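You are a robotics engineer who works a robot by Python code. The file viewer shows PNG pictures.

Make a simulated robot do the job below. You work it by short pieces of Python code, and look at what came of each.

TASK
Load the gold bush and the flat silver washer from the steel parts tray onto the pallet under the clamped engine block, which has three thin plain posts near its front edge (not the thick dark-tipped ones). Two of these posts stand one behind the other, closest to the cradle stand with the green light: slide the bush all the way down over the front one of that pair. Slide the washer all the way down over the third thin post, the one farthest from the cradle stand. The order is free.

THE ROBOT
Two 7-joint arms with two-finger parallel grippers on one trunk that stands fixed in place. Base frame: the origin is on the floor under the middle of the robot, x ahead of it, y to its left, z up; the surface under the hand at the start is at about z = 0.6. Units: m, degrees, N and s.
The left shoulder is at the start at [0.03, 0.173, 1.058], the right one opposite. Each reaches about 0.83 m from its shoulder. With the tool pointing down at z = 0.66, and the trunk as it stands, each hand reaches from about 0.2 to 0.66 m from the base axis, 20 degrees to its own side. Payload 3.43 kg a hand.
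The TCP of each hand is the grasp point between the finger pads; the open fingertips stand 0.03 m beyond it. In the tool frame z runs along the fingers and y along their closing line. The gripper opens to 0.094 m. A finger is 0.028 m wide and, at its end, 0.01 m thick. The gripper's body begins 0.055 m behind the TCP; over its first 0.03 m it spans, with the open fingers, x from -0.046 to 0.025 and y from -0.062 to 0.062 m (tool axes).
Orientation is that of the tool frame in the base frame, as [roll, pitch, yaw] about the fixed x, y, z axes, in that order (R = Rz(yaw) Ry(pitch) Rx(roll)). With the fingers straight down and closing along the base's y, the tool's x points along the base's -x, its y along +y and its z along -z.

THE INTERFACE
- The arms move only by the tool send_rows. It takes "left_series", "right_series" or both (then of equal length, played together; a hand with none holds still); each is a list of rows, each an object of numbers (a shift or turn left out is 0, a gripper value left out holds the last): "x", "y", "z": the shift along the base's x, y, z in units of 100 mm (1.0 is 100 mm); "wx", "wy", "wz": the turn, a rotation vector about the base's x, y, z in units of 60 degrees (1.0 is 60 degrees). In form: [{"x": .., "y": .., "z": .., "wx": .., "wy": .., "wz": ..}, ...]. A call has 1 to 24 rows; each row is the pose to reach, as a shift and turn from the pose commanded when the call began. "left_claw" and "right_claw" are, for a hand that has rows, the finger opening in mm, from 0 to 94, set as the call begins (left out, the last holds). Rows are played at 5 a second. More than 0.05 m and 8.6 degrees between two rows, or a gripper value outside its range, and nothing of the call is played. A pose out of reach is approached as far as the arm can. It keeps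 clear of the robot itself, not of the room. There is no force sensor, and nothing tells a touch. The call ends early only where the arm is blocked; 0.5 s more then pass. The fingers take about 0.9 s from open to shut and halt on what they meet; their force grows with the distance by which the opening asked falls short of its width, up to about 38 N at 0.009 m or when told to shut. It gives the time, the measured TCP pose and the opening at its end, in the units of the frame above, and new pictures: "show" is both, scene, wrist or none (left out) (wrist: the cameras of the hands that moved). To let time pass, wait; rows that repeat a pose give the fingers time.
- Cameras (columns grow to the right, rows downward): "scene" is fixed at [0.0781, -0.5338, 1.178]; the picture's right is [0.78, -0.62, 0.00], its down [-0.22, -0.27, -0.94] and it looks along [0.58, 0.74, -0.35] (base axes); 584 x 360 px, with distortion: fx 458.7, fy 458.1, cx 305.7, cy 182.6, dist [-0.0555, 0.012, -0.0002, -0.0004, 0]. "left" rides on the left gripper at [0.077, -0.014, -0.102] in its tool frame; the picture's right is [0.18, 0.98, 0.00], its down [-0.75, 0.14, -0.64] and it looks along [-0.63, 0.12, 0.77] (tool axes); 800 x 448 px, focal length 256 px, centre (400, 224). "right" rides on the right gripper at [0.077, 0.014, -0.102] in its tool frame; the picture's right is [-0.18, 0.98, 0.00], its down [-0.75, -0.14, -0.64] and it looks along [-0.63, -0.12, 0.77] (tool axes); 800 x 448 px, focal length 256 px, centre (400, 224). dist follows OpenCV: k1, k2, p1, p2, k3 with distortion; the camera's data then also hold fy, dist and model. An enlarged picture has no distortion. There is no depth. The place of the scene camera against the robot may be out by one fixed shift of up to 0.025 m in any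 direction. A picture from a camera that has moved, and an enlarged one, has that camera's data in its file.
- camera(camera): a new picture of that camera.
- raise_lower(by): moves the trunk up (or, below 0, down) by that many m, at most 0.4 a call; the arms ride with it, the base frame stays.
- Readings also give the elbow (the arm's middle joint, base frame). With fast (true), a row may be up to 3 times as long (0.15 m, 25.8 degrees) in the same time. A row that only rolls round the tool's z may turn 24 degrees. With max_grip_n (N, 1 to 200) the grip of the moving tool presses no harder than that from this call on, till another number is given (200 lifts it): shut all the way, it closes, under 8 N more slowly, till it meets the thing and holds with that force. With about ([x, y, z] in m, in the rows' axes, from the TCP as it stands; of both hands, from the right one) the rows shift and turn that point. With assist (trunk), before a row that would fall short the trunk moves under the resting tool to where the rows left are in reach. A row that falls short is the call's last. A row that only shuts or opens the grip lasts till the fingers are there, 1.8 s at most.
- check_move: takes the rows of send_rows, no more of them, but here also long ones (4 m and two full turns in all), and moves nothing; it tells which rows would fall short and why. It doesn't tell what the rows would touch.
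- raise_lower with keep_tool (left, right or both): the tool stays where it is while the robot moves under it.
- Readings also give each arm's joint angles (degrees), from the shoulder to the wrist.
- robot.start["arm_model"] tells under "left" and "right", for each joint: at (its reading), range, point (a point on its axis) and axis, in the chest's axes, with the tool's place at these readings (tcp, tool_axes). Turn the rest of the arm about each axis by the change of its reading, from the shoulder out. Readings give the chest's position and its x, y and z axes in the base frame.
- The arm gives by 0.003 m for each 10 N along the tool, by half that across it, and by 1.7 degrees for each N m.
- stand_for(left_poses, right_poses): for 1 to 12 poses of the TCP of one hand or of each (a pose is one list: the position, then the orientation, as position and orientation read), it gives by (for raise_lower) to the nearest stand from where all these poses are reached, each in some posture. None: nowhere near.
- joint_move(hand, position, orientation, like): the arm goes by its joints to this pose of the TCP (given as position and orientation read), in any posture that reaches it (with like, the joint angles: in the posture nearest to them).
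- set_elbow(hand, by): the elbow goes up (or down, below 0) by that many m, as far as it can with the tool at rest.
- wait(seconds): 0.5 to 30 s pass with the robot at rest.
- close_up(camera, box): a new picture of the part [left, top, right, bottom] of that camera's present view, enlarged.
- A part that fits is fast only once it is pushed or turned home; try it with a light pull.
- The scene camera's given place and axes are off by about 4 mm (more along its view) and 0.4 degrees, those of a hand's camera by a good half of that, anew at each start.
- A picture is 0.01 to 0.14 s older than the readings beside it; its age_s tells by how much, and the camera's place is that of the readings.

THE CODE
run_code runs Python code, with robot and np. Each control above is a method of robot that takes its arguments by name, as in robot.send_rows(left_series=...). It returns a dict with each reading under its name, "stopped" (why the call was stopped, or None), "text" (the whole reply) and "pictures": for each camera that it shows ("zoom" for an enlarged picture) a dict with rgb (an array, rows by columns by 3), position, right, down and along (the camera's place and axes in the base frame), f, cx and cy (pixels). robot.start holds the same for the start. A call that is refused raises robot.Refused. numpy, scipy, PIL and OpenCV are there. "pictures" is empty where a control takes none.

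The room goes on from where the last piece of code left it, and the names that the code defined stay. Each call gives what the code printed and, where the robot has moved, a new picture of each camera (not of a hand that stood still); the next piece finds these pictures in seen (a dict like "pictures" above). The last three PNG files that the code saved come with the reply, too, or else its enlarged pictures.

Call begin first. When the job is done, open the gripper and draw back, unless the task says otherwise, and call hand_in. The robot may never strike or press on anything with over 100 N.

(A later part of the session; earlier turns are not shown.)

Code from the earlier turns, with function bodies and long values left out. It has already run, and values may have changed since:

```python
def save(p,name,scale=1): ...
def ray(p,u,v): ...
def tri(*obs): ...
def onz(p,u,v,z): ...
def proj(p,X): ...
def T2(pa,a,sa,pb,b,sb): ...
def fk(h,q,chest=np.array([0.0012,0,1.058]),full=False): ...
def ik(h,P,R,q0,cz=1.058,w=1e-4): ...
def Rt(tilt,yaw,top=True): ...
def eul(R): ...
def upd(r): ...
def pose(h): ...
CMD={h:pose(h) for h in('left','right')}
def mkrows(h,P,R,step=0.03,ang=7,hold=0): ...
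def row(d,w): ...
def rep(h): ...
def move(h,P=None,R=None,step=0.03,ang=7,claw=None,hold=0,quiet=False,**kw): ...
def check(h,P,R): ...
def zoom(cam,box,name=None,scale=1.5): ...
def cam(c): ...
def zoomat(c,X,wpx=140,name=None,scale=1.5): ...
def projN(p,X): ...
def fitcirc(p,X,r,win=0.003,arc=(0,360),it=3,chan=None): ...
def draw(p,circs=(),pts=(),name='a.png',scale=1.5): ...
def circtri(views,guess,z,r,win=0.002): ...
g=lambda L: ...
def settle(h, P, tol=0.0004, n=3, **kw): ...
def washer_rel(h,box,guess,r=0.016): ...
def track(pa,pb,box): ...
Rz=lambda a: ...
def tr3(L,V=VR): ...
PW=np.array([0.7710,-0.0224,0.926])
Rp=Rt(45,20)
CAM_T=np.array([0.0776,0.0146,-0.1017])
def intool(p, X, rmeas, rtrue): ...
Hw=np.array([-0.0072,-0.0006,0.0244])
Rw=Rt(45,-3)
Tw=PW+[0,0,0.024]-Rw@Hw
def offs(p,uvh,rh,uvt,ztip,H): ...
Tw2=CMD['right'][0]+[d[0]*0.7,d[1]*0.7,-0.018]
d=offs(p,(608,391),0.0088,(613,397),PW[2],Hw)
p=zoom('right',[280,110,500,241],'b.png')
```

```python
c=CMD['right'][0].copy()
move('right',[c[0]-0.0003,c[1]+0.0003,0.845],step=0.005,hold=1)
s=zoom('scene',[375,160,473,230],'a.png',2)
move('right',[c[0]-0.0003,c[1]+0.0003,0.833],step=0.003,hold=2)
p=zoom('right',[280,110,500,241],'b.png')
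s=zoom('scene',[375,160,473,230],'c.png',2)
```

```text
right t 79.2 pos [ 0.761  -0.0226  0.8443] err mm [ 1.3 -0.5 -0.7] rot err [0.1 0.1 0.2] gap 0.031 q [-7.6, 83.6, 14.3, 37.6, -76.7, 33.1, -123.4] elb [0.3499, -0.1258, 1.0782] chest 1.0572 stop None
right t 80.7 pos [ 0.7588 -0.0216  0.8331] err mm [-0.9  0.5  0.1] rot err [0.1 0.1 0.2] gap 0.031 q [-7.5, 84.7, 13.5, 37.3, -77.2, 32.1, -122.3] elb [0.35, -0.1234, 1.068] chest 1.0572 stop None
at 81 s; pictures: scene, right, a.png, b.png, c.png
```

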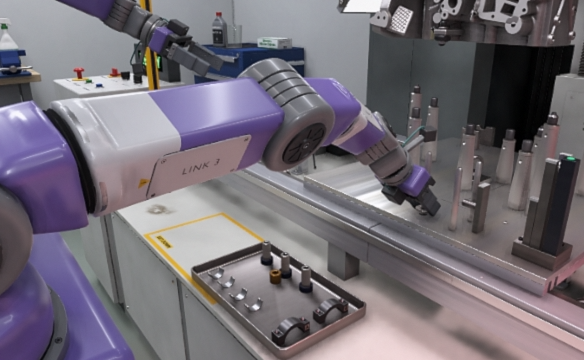

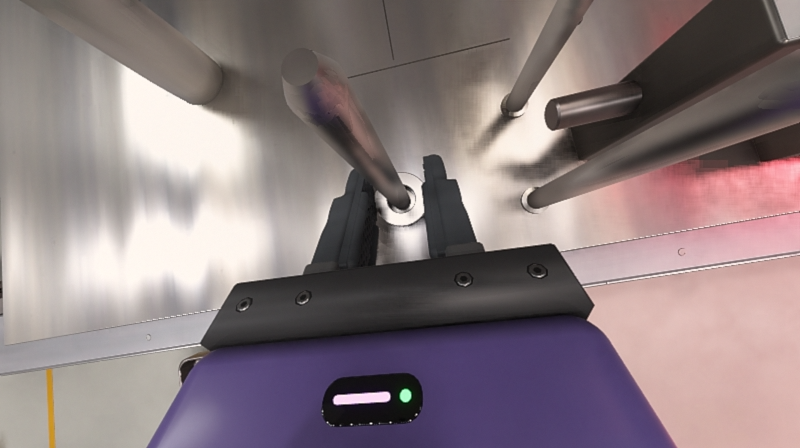

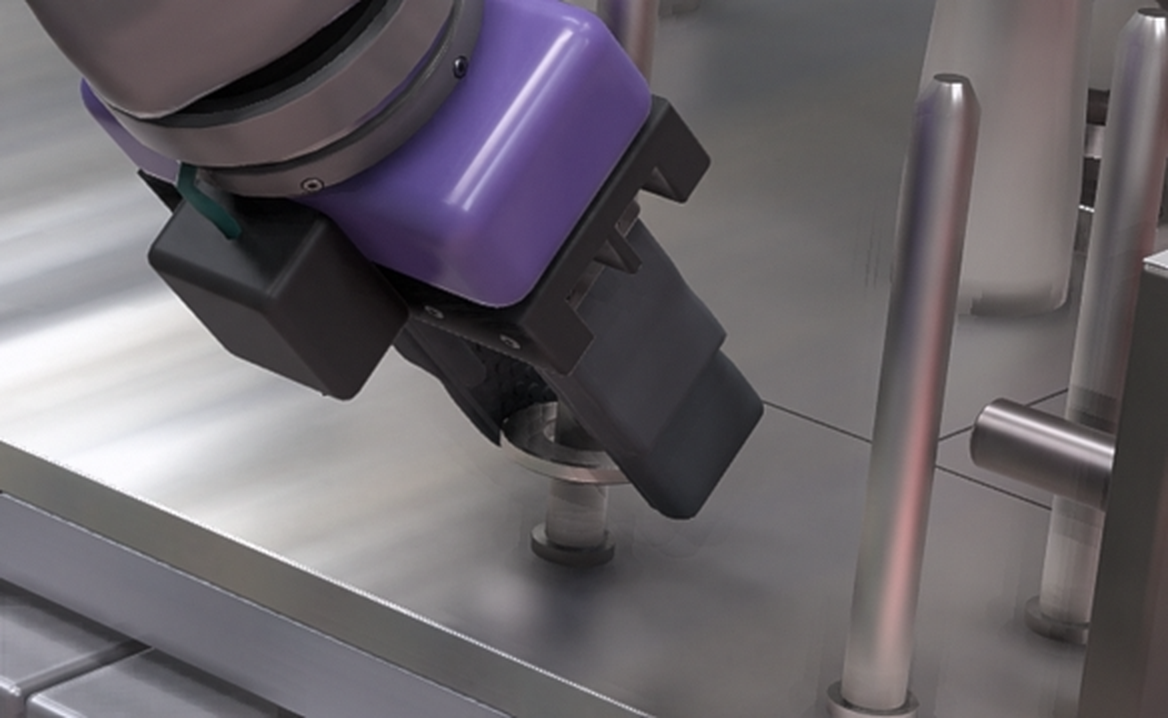

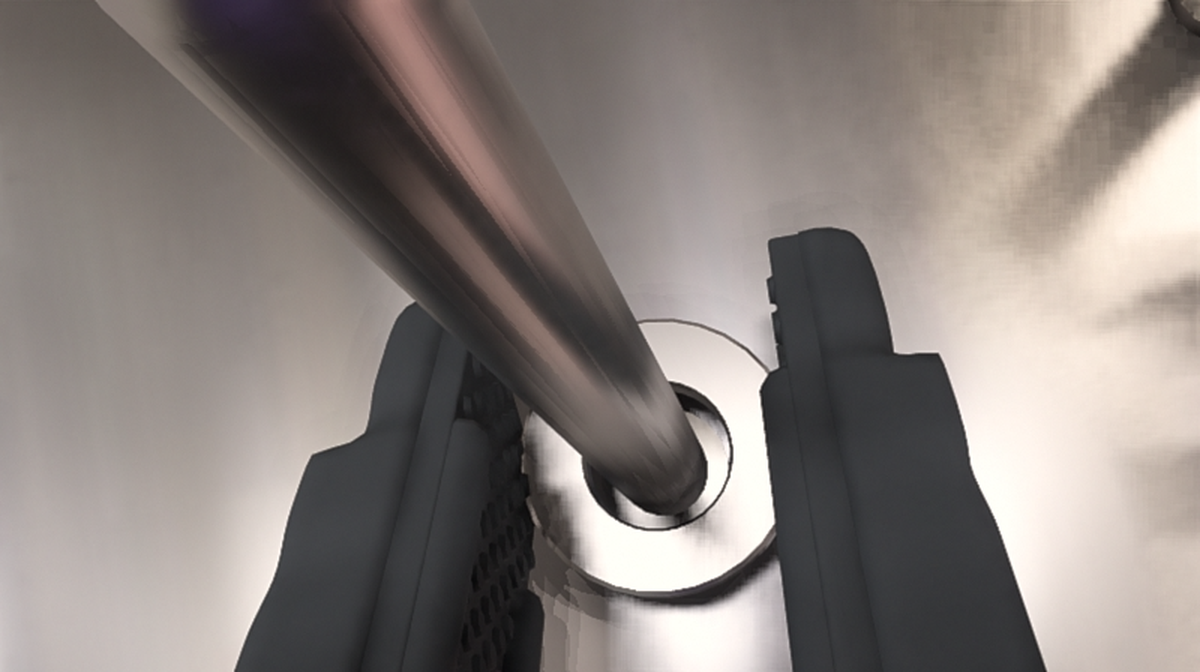

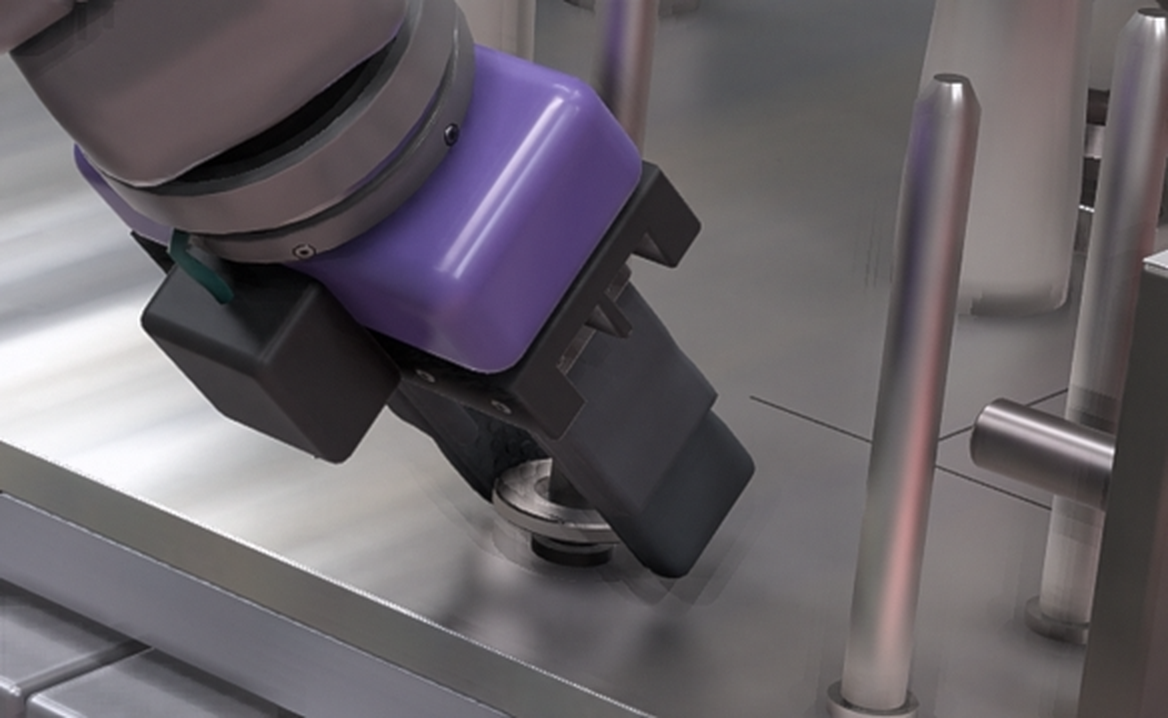

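```python
move('right',CMD['right'][0]+[0.0005,-0.0003,-0.003],step=0.002,hold=2)
def baseoff(H,rh,zb=0.799,name='b.png',P0=PW,rp=0.0055):
    p=zoom('right',[335,162,469,237])
    Xh0=p['position']+CMD['right'][1]@(H-CAM_T)
    Xh,r1,e1=fitcirc(p,Xh0,rh,0.0008,arc=(130,330))
    Xb,r2,e2=fitcirc(p,[Xh[0],Xh[1],zb],rp,0.0015,arc=(140,310))
    draw(p,[(Xh,r1),(Xb,r2)],name=name)
    print(Xh.round(4),round(r1,5),Xb.round(4),round(r2,5),'offset',((Xb-Xh)*1000).round(2),e1,e2)
    return p,Xb-Xh
p,d=baseoff(Hw,0.0088)
s=zoom('scene',[375,170,473,230],'c.png',2)
```

```text
right t 81.6 pos [ 0.7603 -0.0229  0.8308] err mm [ 0.1 -0.5  0.8] rot err [0.1 0.1 0.2] gap 0.031 q [-7.4, 85.1, 13.4, 37.0, -77.2, 32.0, -122.3] elb [0.3493, -0.1262, 1.0691] chest 1.0573 stop None
[ 0.7711 -0.0225  0.8097] 0.00885 [ 0.7713 -0.0218  0.799 ] 0.00564 offset [  0.28   0.71 -10.67] 2.551054919874233e-05 3.990605520655648e-05
at 82 s; pictures: scene, b.png, c.png
```

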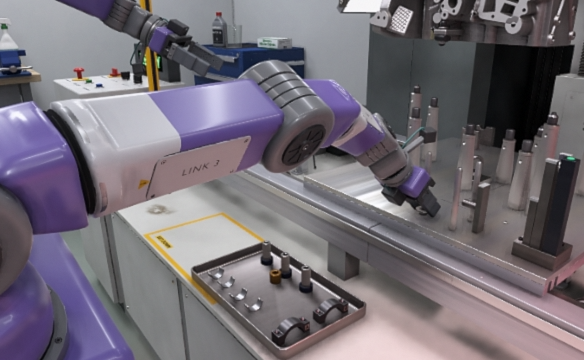

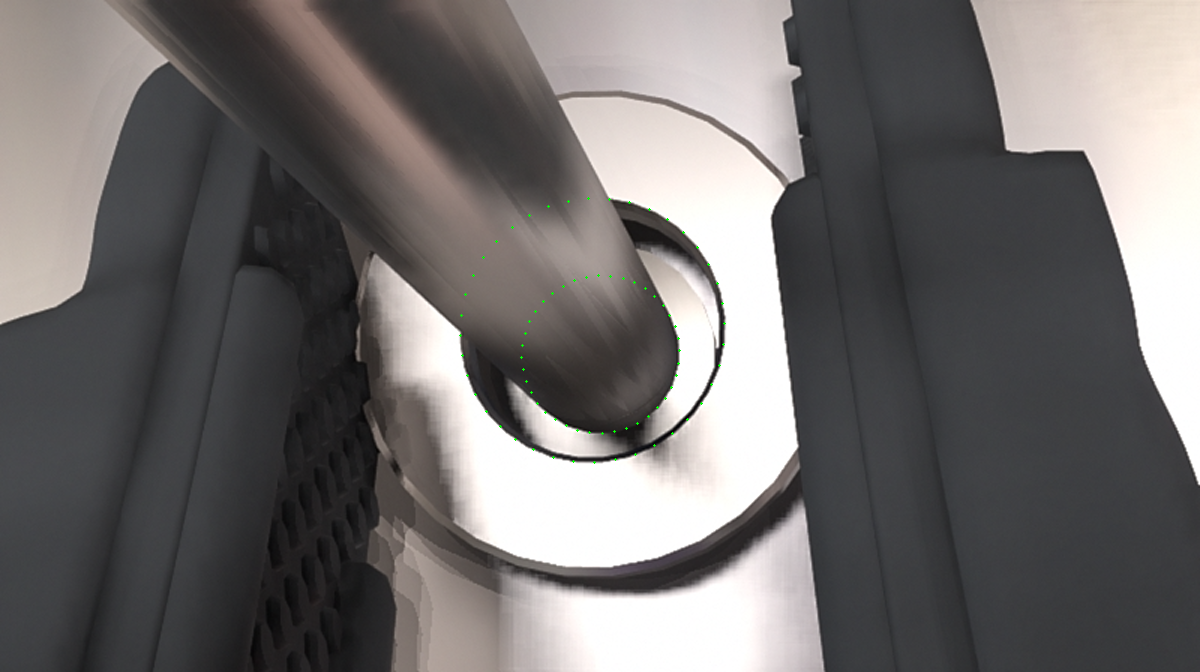

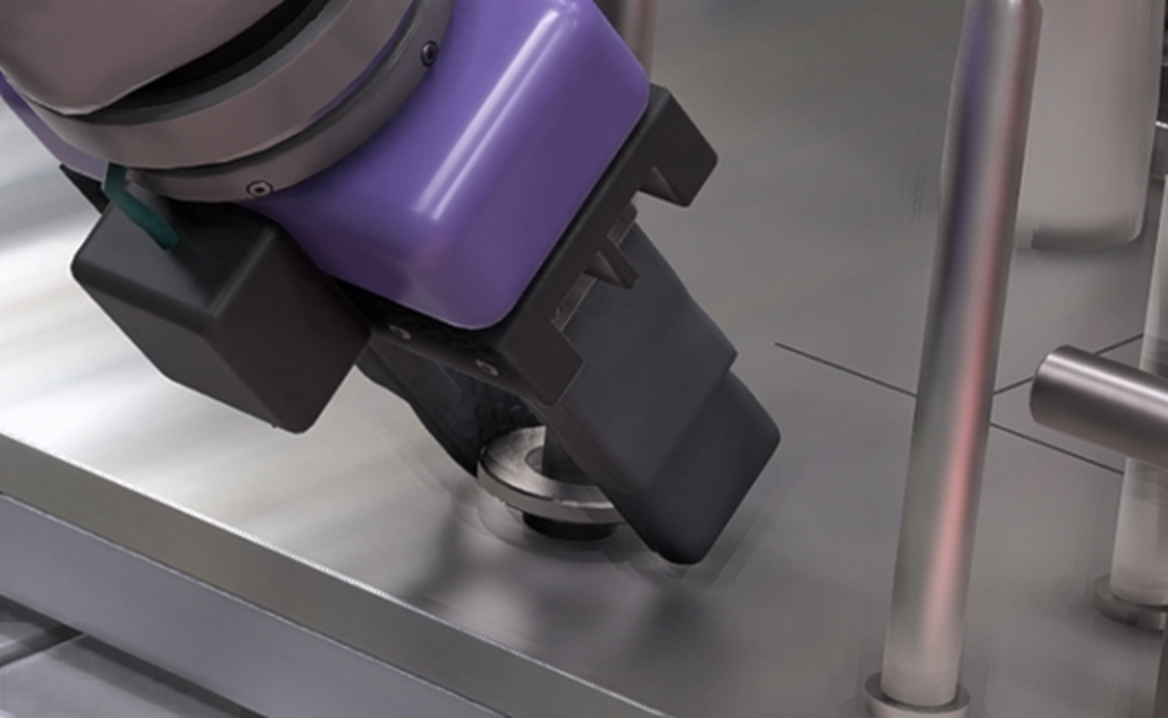

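```python
move('right',CMD['right'][0]+[0.0001,0.0005,-0.002],step=0.002,hold=2)
p,d=baseoff(Hw,0.0088)
for i in range(3):
    if np.hypot(d[0],d[1])<0.0003: break
    move('right',CMD['right'][0]+[d[0]*0.7,d[1]*0.7,0],hold=2)
    p,d=baseoff(Hw,0.0088)
s=zoom('scene',[375,170,473,230],'c.png',2)
```

```text
right t 82.5 pos [ 0.7608 -0.0225  0.8308] err mm [ 0.5 -0.6  2.8] rot err [-0.1 -0.2  0.1] gap 0.031 q [-7.6, 85.5, 13.4, 36.4, -77.2, 32.1, -122.4] elb [0.3518, -0.1232, 1.0637] chest 1.0573 stop None
[ 0.7729 -0.0222  0.81  ] 0.00886 [ 0.7728 -0.0218  0.799 ] 0.00566 offset [ -0.18   0.39 -10.97] 3.063513043448287e-05 3.9994915922701626e-05
right t 83.2 pos [ 0.7608 -0.0225  0.8308] err mm [ 0.7 -0.8  2.8] rot err [-0.1 -0.2  0.1] gap 0.031 q [-7.6, 85.5, 13.4, 36.4, -77.2, 32.1, -122.4] elb [0.3518, -0.1232, 1.0637] chest 1.0573 stop None
[ 0.773  -0.0221  0.81  ] 0.00887 [ 0.7727 -0.0218  0.799 ] 0.00566 offset [ -0.21   0.36 -10.97] 3.90967305729361e-05 3.497807731760779e-05
right t 83.9 pos [ 0.7608 -0.0225  0.8308] err mm [ 0.8 -1.1  2.8] rot err [-0.1 -0.2  0.1] gap 0.031 q [-7.6, 85.5, 13.4, 36.4, -77.2, 32.1, -122.4] elb [0.3518, -0.1232, 1.0637] chest 1.0573 stop None
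[ 0.7729 -0.0221  0.81  ] 0.00888 [ 0.7727 -0.0218  0.799 ] 0.00566 offset [ -0.21   0.36 -10.97] 4.100657361560522e-05 3.2955272531049254e-05
right t 84.6 pos [ 0.7608 -0.0225  0.8308] err mm [ 1.  -1.3  2.8] rot err [-0.1 -0.2  0.1] gap 0.031 q [-7.6, 85.5, 13.4, 36.4, -77.2, 32.1, -122.4] elb [0.3518, -0.1232, 1.0637] chest 1.0573 stop None
[ 0.7729 -0.0222  0.81  ] 0.00887 [ 0.7727 -0.0218  0.799 ] 0.00566 offset [ -0.2    0.37 -10.97] 3.229277811044127e-05 4.0256439556655196e-05
at 85 s; pictures: scene, b.png, c.png
```

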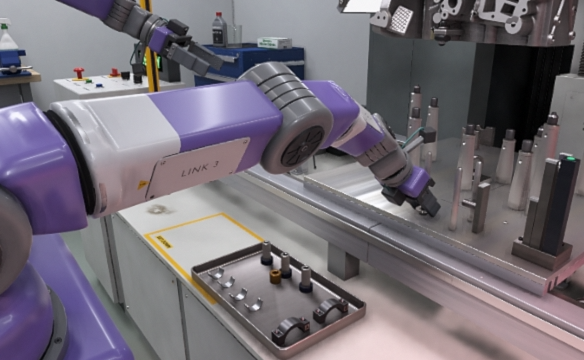

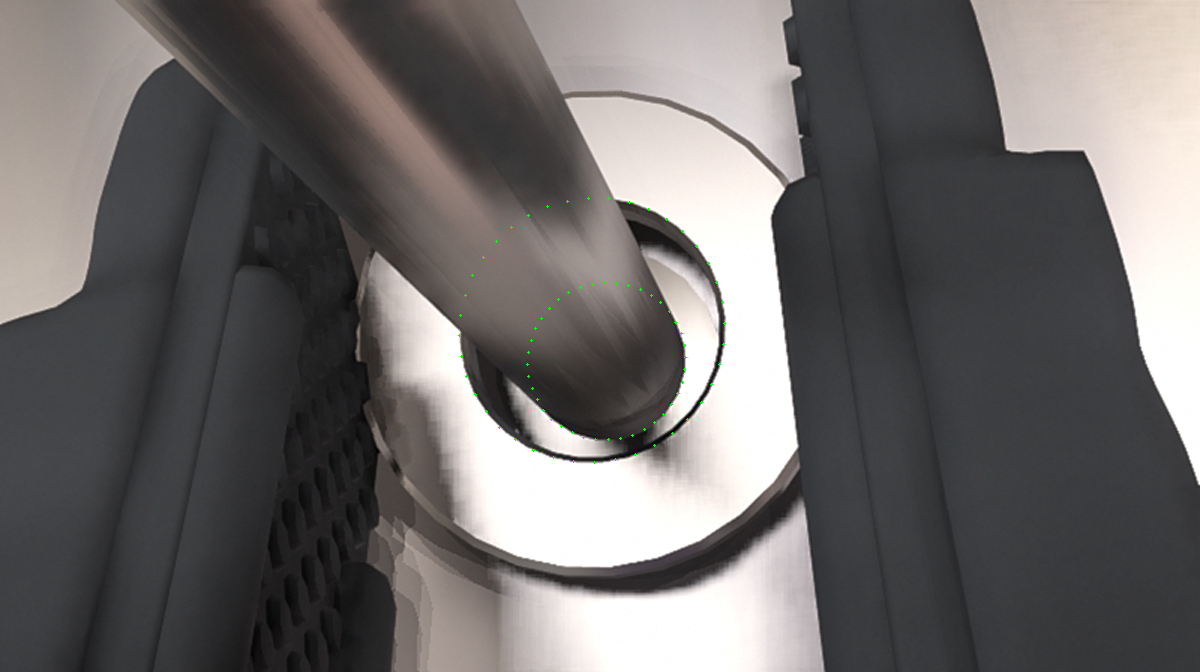

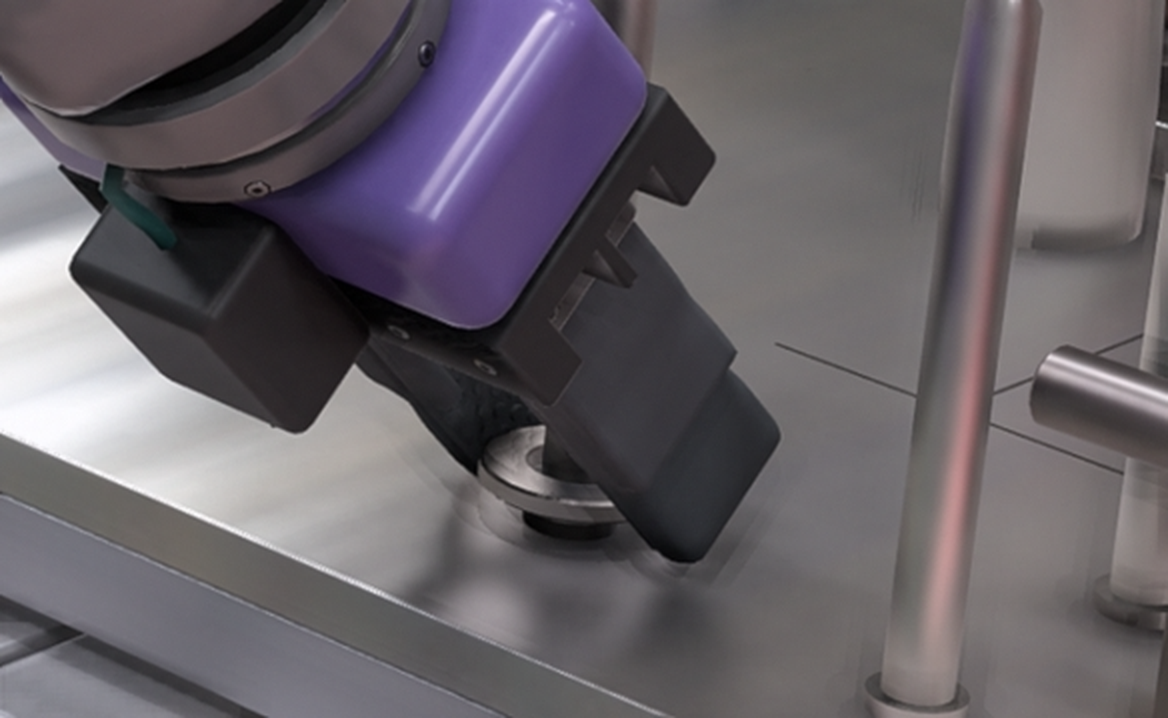

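```python
move('right',[0.7596,-0.0218,0.8318],hold=2)
p,d=baseoff(Hw,0.0088,zb=0.8025)
for i in range(3):
    if np.hypot(d[0],d[1])<0.00035: break
    move('right',CMD['right'][0]+[d[0]*0.7,d[1]*0.7,0],hold=2)
    p,d=baseoff(Hw,0.0088,zb=0.8025)
move('right',claw=42,hold=6)
p=zoom('right',[335,162,469,237],'b.png')
s=zoom('scene',[375,170,473,230],'c.png',2)
```

```text
right t 85.3 pos [ 0.7592 -0.0206  0.8319] err mm [-0.4  1.2  0.1] rot err [ 0.1 -0.   0.3] gap 0.031 q [-7.6, 85.1, 13.3, 37.0, -77.2, 32.1, -122.2] elb [0.3499, -0.1235, 1.0702] chest 1.0572 stop None
[ 0.7729 -0.021   0.8084] 0.00886 [ 0.7726 -0.0219  0.8025] 0.00548 offset [-0.26 -0.82 -5.87] 3.022881999874879e-05 3.4746876674400604e-05
right t 86.0 pos [ 0.7579 -0.0224  0.8319] err mm [-1.5 -0.   0.1] rot err [ 0.1 -0.   0.3] gap 0.031 q [-7.4, 84.9, 13.3, 37.3, -77.2, 31.9, -122.2] elb [0.3514, -0.1231, 1.071] chest 1.0572 stop None
[ 0.7715 -0.024   0.8086] 0.00884 [ 0.7713 -0.0233  0.8025] 0.00548 offset [-0.23  0.63 -6.07] 1.7812633270575598e-05 4.05244993899748e-05
right t 86.7 pos [ 0.7608 -0.0227  0.8313] err mm [ 1.5 -0.8 -0.5] rot err [ 0.1 -0.   0.3] gap 0.031 q [-7.5, 85.1, 13.6, 36.8, -77.0, 32.2, -122.7] elb [0.3491, -0.1234, 1.0648] chest 1.0572 stop None
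[ 0.7722 -0.0222  0.8107] 0.00885 [ 0.7715 -0.0223  0.8025] 0.00552 offset [-0.7  -0.07 -8.17] 3.1400895769497644e-05 3.783732525958509e-05
right t 87.6 pos [ 0.7598 -0.0221  0.8325] err mm [ 1.  -0.1  0.7] rot err [ 0.1 -0.   0.3] gap 0.031 q [-7.5, 84.8, 13.1, 37.6, -77.3, 31.9, -121.8] elb [0.3502, -0.1243, 1.0706] chest 1.0572 stop None
[ 0.7705 -0.0227  0.8092] 0.00884 [ 0.7708 -0.0227  0.8025] 0.0055 offset [ 0.29 -0.06 -6.67] 1.9657163079243e-05 3.793073054708055e-05
right t 89.5 pos [ 0.7598 -0.0224  0.8326] err mm [ 1.  -0.4  0.8] rot err [ 0.1 -0.1 -0.1] gap 0.0419 q [-7.6, 84.9, 13.0, 37.4, -77.3, 32.1, -121.6] elb [0.3502, -0.1243, 1.0706] chest 1.0572 stop None
at 90 s; pictures: scene, right, b.png, c.png
```

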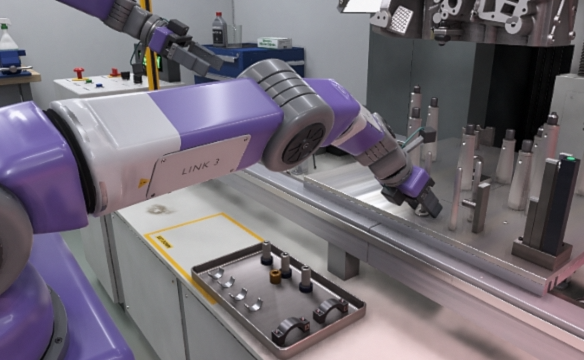

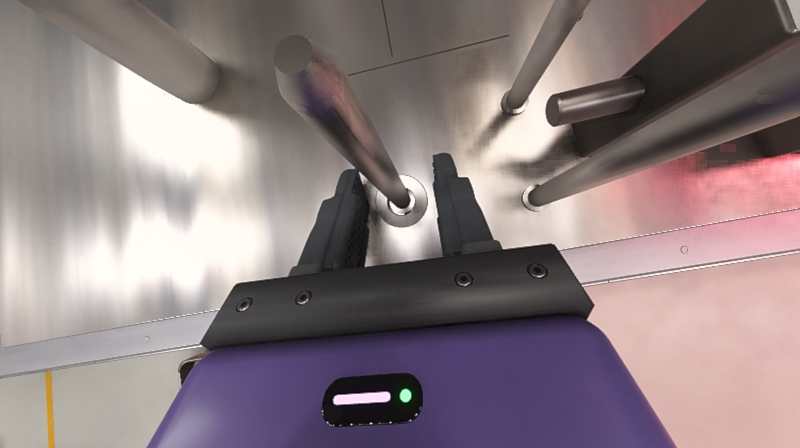

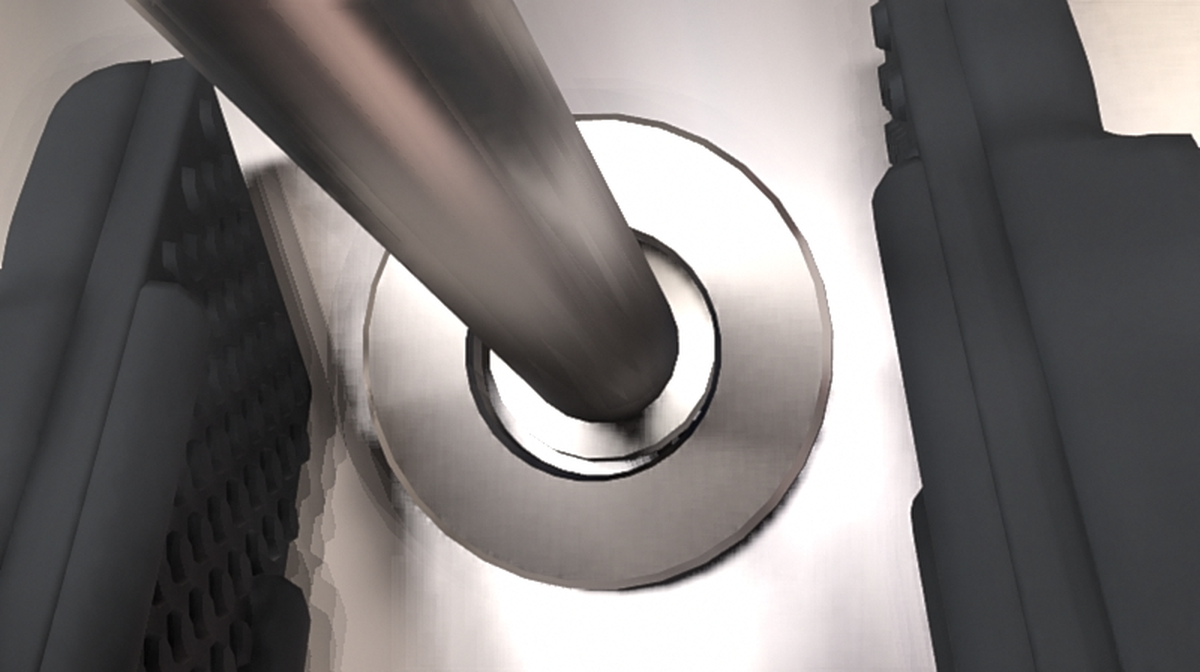

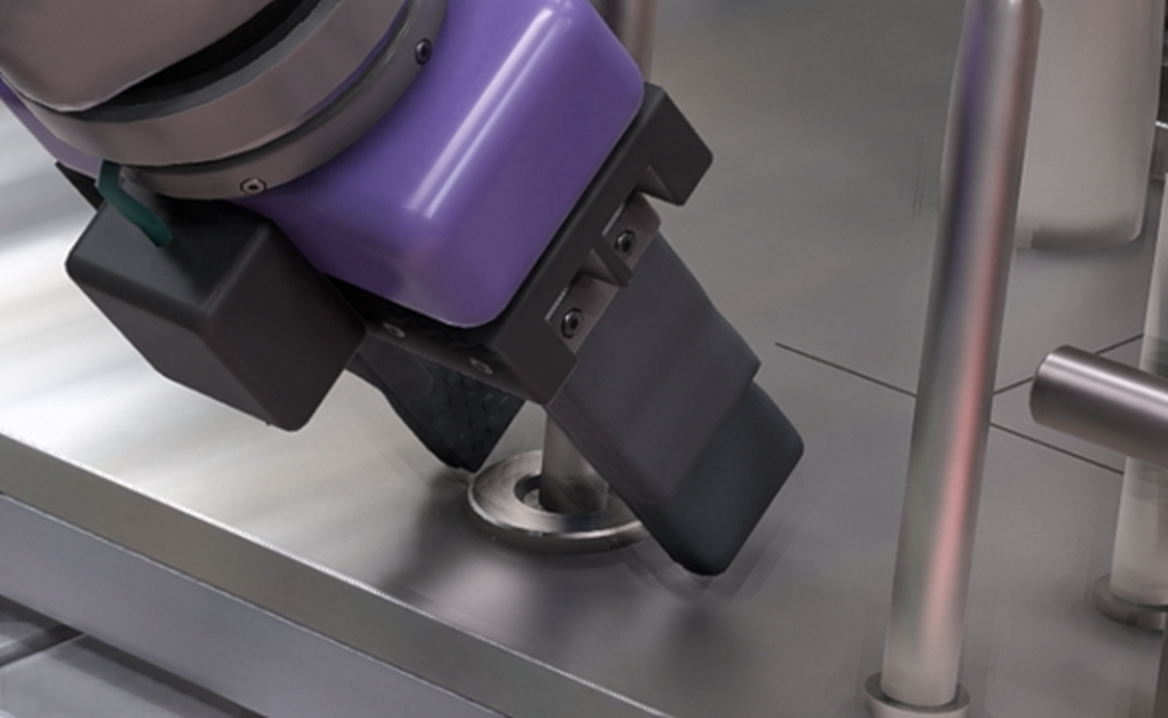

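```python
c=CMD['right'][0].copy()
move('right',c+[0,0,0.02],step=0.006)
move('right',c+[-0.06,0.003,0.05],step=0.015)
move('right',[0.62,-0.01,0.95],step=0.03)
sW=zoom('scene',[385,170,483,230],'c.png',2)
move('right',[0.53,0.15,0.86],Rp,step=0.03)
move('right',[0.558,0.208,0.70],Rp,step=0.03,claw=42,hold=2)
p=zoom('right',[310,140,490,241],'a.png')
```

```text
right t 90.9 pos [ 0.7592 -0.0216  0.852 ] err mm [0.4 0.4 0.2] rot err [ 0.1 -0.1 -0.1] gap 0.0419 q [-7.4, 82.0, 16.0, 39.3, -78.6, 34.4, -122.3] elb [0.3514, -0.1263, 1.0837] chest 1.0539 stop None
right t 92.2 pos [ 0.6968 -0.0181  0.882 ] err mm [-2.   0.9  0.2] rot err [ 0.1 -0.1 -0.1] gap 0.0419 q [-12.0, 65.1, 6.0, 70.2, -91.1, 30.2, -94.5] elb [0.3298, -0.1479, 1.1731] chest 1.0539 stop None
right t 93.4 pos [ 0.6188 -0.0081  0.9478] err mm [-1.2  1.9 -2.2] rot err [ 0.1 -0.1  0. ] gap 0.0419 q [-17.0, 48.3, 6.6, 93.1, -95.7, 34.9, -82.7] elb [0.2806, -0.161, 1.2584] chest 1.0541 stop None
right t 95.2 pos [0.53   0.1493 0.8603] err mm [ 0.  -0.7  0.3] rot err [-0.3 -0.1  0. ] gap 0.0419 q [-25.3, 61.4, 10.8, 99.0, -122.5, 33.8, -63.4] elb [0.2969, -0.0874, 1.2132] chest 1.0541 stop None
right t 97.0 pos [0.5586 0.2084 0.6999] err mm [ 0.6  0.4 -0.1] rot err [-0.2 -0.1 -0. ] gap 0.0419 q [-25.7, 92.1, 9.0, 67.6, -127.6, 31.5, -62.7] elb [0.3159, -0.0241, 1.0598] chest 1.0535 stop None
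at 97 s; pictures: scene, right, c.png, a.png
```

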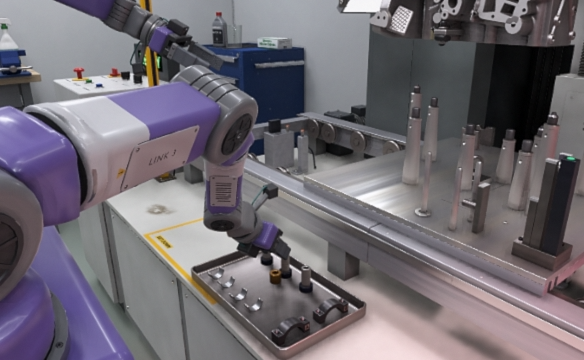

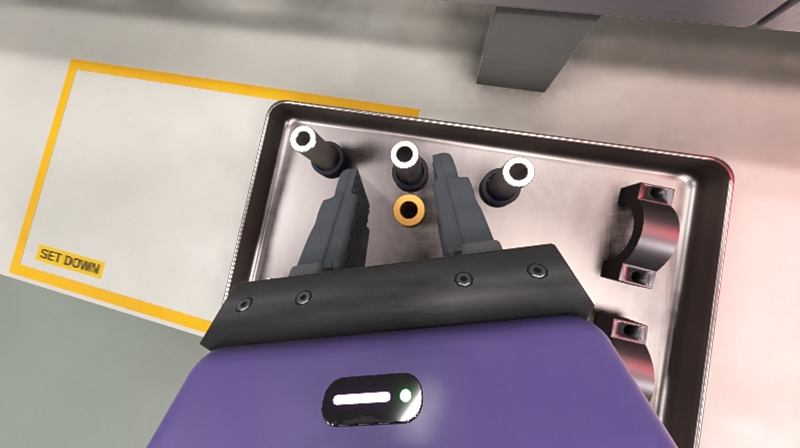

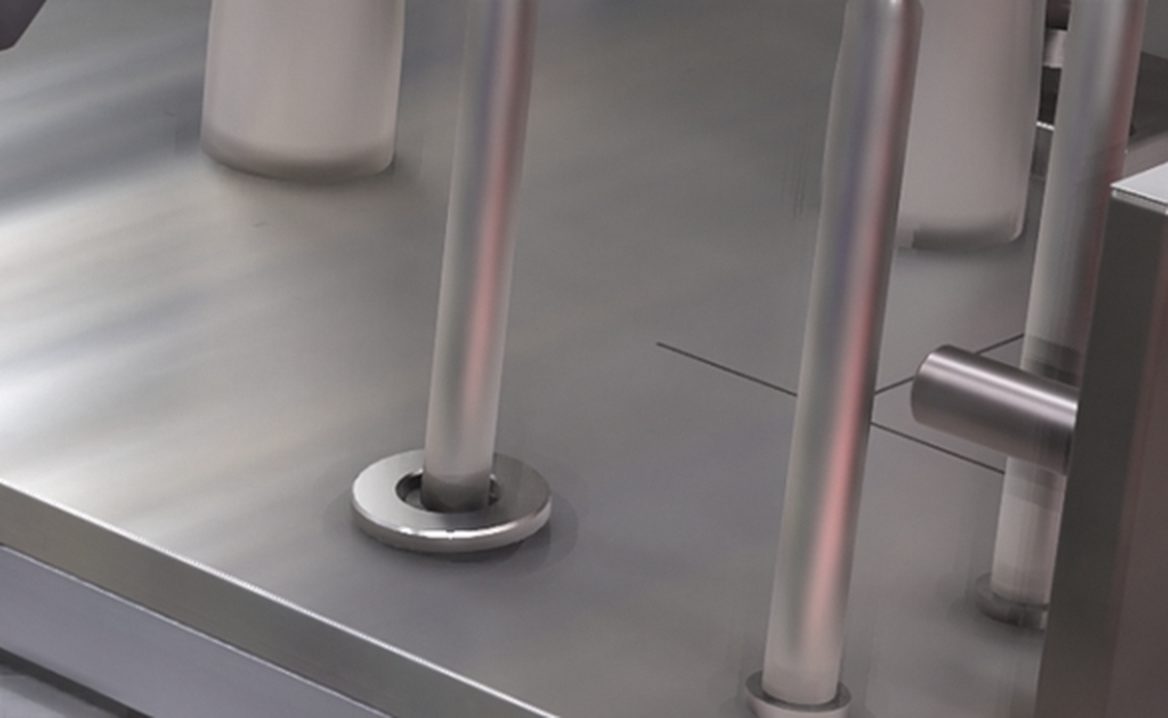

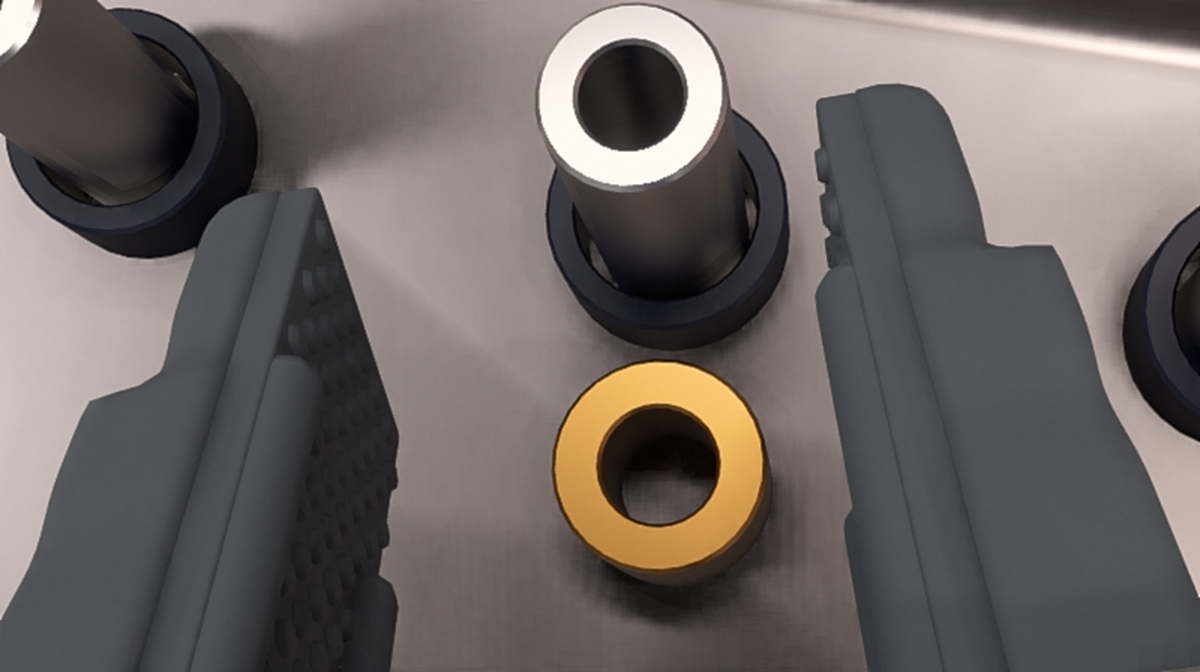

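```python
Xb,rb,e=fitcirc(p,onz(p,659/1.5,465/1.5,0.627),0.0073,0.001);print(Xb,rb,e,fitcirc(p,Xb,0.0127,0.001))
Hb0=np.array([0.003,-0.0005,0.0173])
Tb=np.array([Xb[0],Xb[1],0.6272])-Rp@Hb0;print(Tb)
check('right',Tb,Rp)
move('right',Tb+[0,0,0.012],step=0.01,hold=2)
p=zoom('right',[310,140,490,241],'a.png')
Xb2,rb2,e=fitcirc(p,Xb,0.0073,0.002);print(Xb2,rb2,e)
Tb=np.r_[((Xb+Xb2)/2)[:2],0.6272]-Rp@Hb0;print(Tb)
move('right',Tb,step=0.004,hold=2)
p=zoom('right',[310,140,490,241],'b.png')
Xb3,rb3,e=fitcirc(p,Xb2,0.0073,0.002);print(Xb3,rb3,e,intool(p,Xb3,rb3,0.00725))
s=zoom('scene',[220,225,330,302],'c.png',2)
```

```text
[0.5700213  0.21190534 0.627     ] 0.007363333469107867 3.022868486234195e-05 (array([0.57003861, 0.21190969, 0.627     ]), np.float64(0.012282674589893749), 3.817906479781138e-05)
[0.55670371 0.20652604 0.63731163]
every row is in reach
right t 98.6 pos [0.5574 0.2058 0.6502] err mm [ 0.7 -0.7  0.9] rot err [-0.2 -0.1 -0. ] gap 0.0419 q [-24.9, 100.1, 7.9, 59.8, -130.8, 30.1, -60.6] elb [0.3106, -0.0139, 1.0141] chest 1.0535 stop None
[0.56871692 0.21177466 0.627     ] 0.007323602408806654 1.843536549208432e-05
[0.55605152 0.2064607  0.63731163]
right t 99.9 pos [0.5561 0.2069 0.6359] err mm [ 0.   0.4 -1.4] rot err [-0.2 -0.1 -0. ] gap 0.0419 q [-24.8, 102.4, 7.6, 57.1, -130.9, 29.4, -60.6] elb [0.3051, -0.0119, 1.0016] chest 1.0535 stop None
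[0.56906247 0.21327524 0.627     ] 0.007332280231039427 1.9716368179584828e-05 [ 0.00352758 -0.00078515  0.01622398]
at 100 s; pictures: scene, right, a.png, b.png, c.png
```

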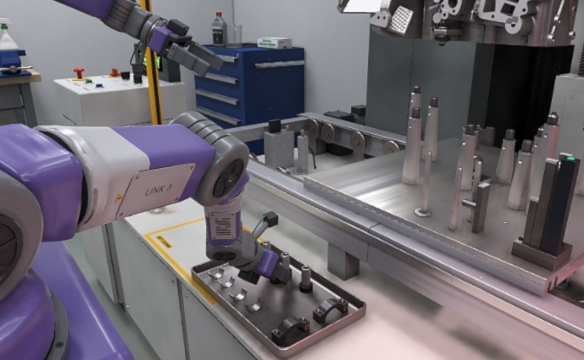

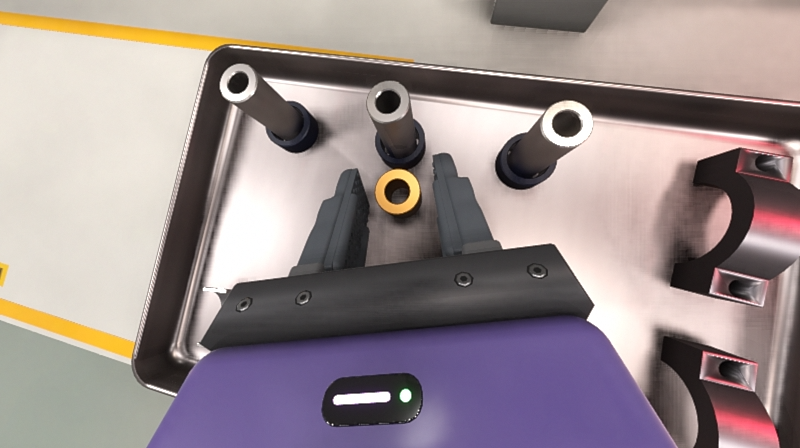

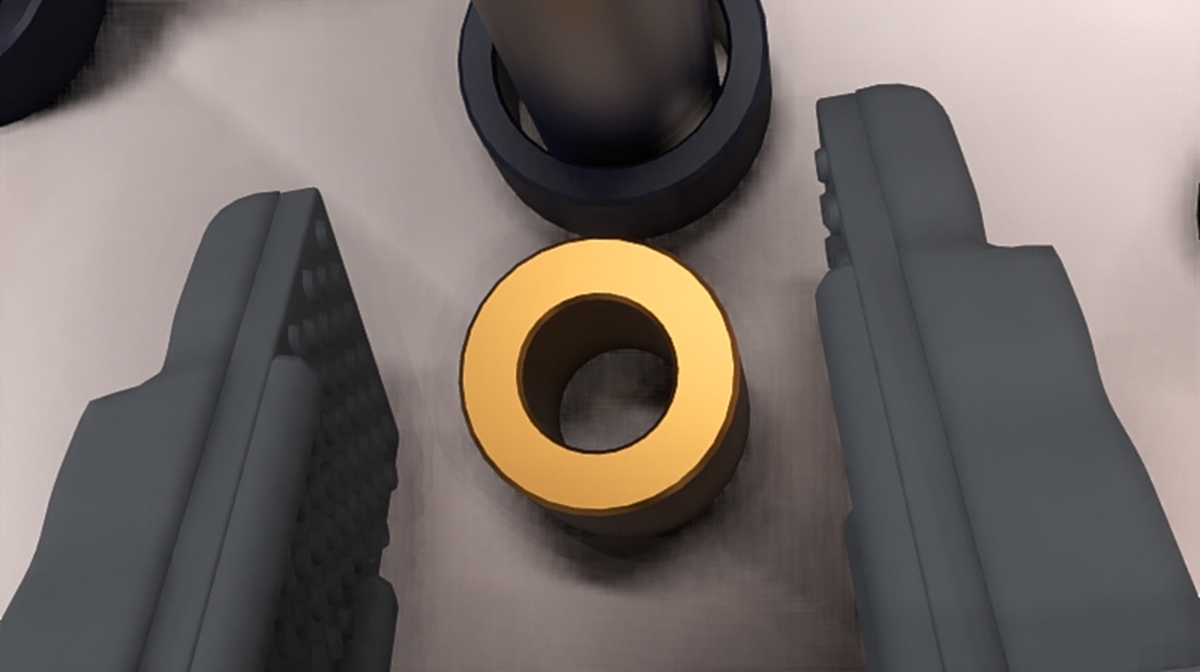

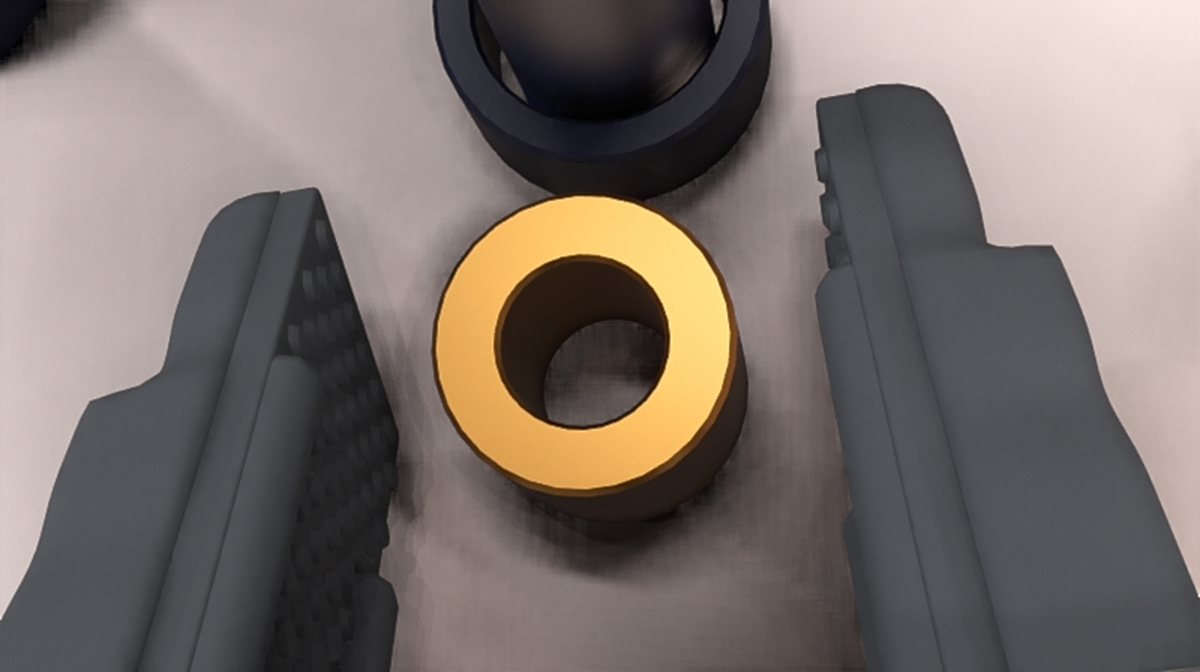

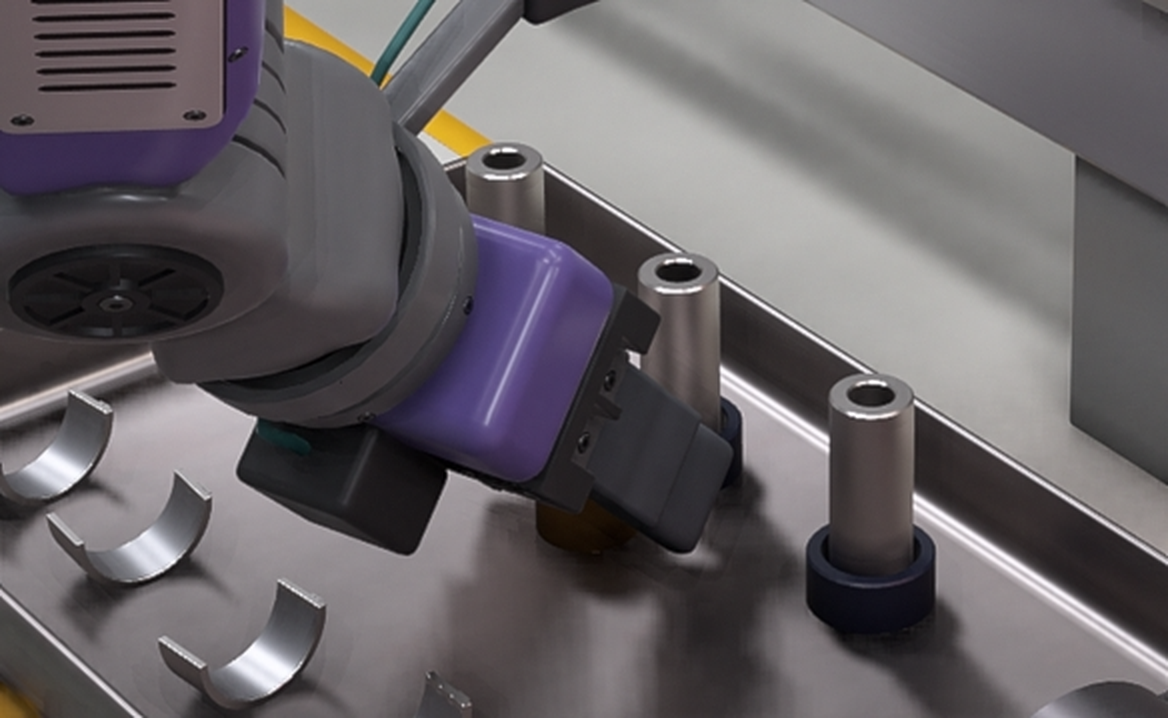

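```python
move('right',Tb+[0,0,0.001],hold=1)
move('right',claw=0,hold=7,max_grip_n=18)
p=zoom('right',[310,140,490,241],'a.png')
move('right',Tb+[-0.004,-0.001,0.075],step=0.008,hold=2)
pB=zoom('right',[310,140,490,241],'b.png')
Xh0=pB['position']+CMD['right'][1]@(Hb0-CAM_T)
X3,r3,e=fitcirc(pB,Xh0,0.0073,0.0015);Hb=intool(pB,X3,r3,0.00733);print(X3,r3,e,'bush top in tool',Hb)
s=zoom('scene',[220,205,330,302],'c.png',2)
```

```text
right t 100.6 pos [0.555  0.2066 0.64  ] err mm [-1.1  0.1  1.7] rot err [-0.2 -0.2  0.1] gap 0.0419 q [-23.9, 101.8, 9.2, 58.0, -131.7, 30.4, -61.5] elb [0.3099, -0.0158, 1.0007] chest 1.0518 stop None
right t 103.4 pos [0.5559 0.207  0.6382] err mm [-0.2  0.5 -0.1] rot err [-0.2  0.  -0.1] gap 0.0246 q [-23.9, 102.0, 9.1, 57.9, -131.7, 30.3, -61.6] elb [0.3082, -0.0169, 1.0023] chest 1.0518 stop None
right t 105.9 pos [0.5501 0.206  0.7116] err mm [-2.   0.5 -0.7] rot err [-0.2  0.  -0.1] gap 0.0246 q [-25.8, 88.9, 9.6, 72.4, -128.5, 33.0, -61.1] elb [0.3143, -0.027, 1.0717] chest 1.0518 stop None
[0.56448438 0.21106065 0.70170413] 0.007249031344357659 1.9954893075285144e-05 bush top in tool [ 0.00224895 -0.00051379  0.01868969]
at 106 s; pictures: scene, right, a.png, b.png, c.png
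```

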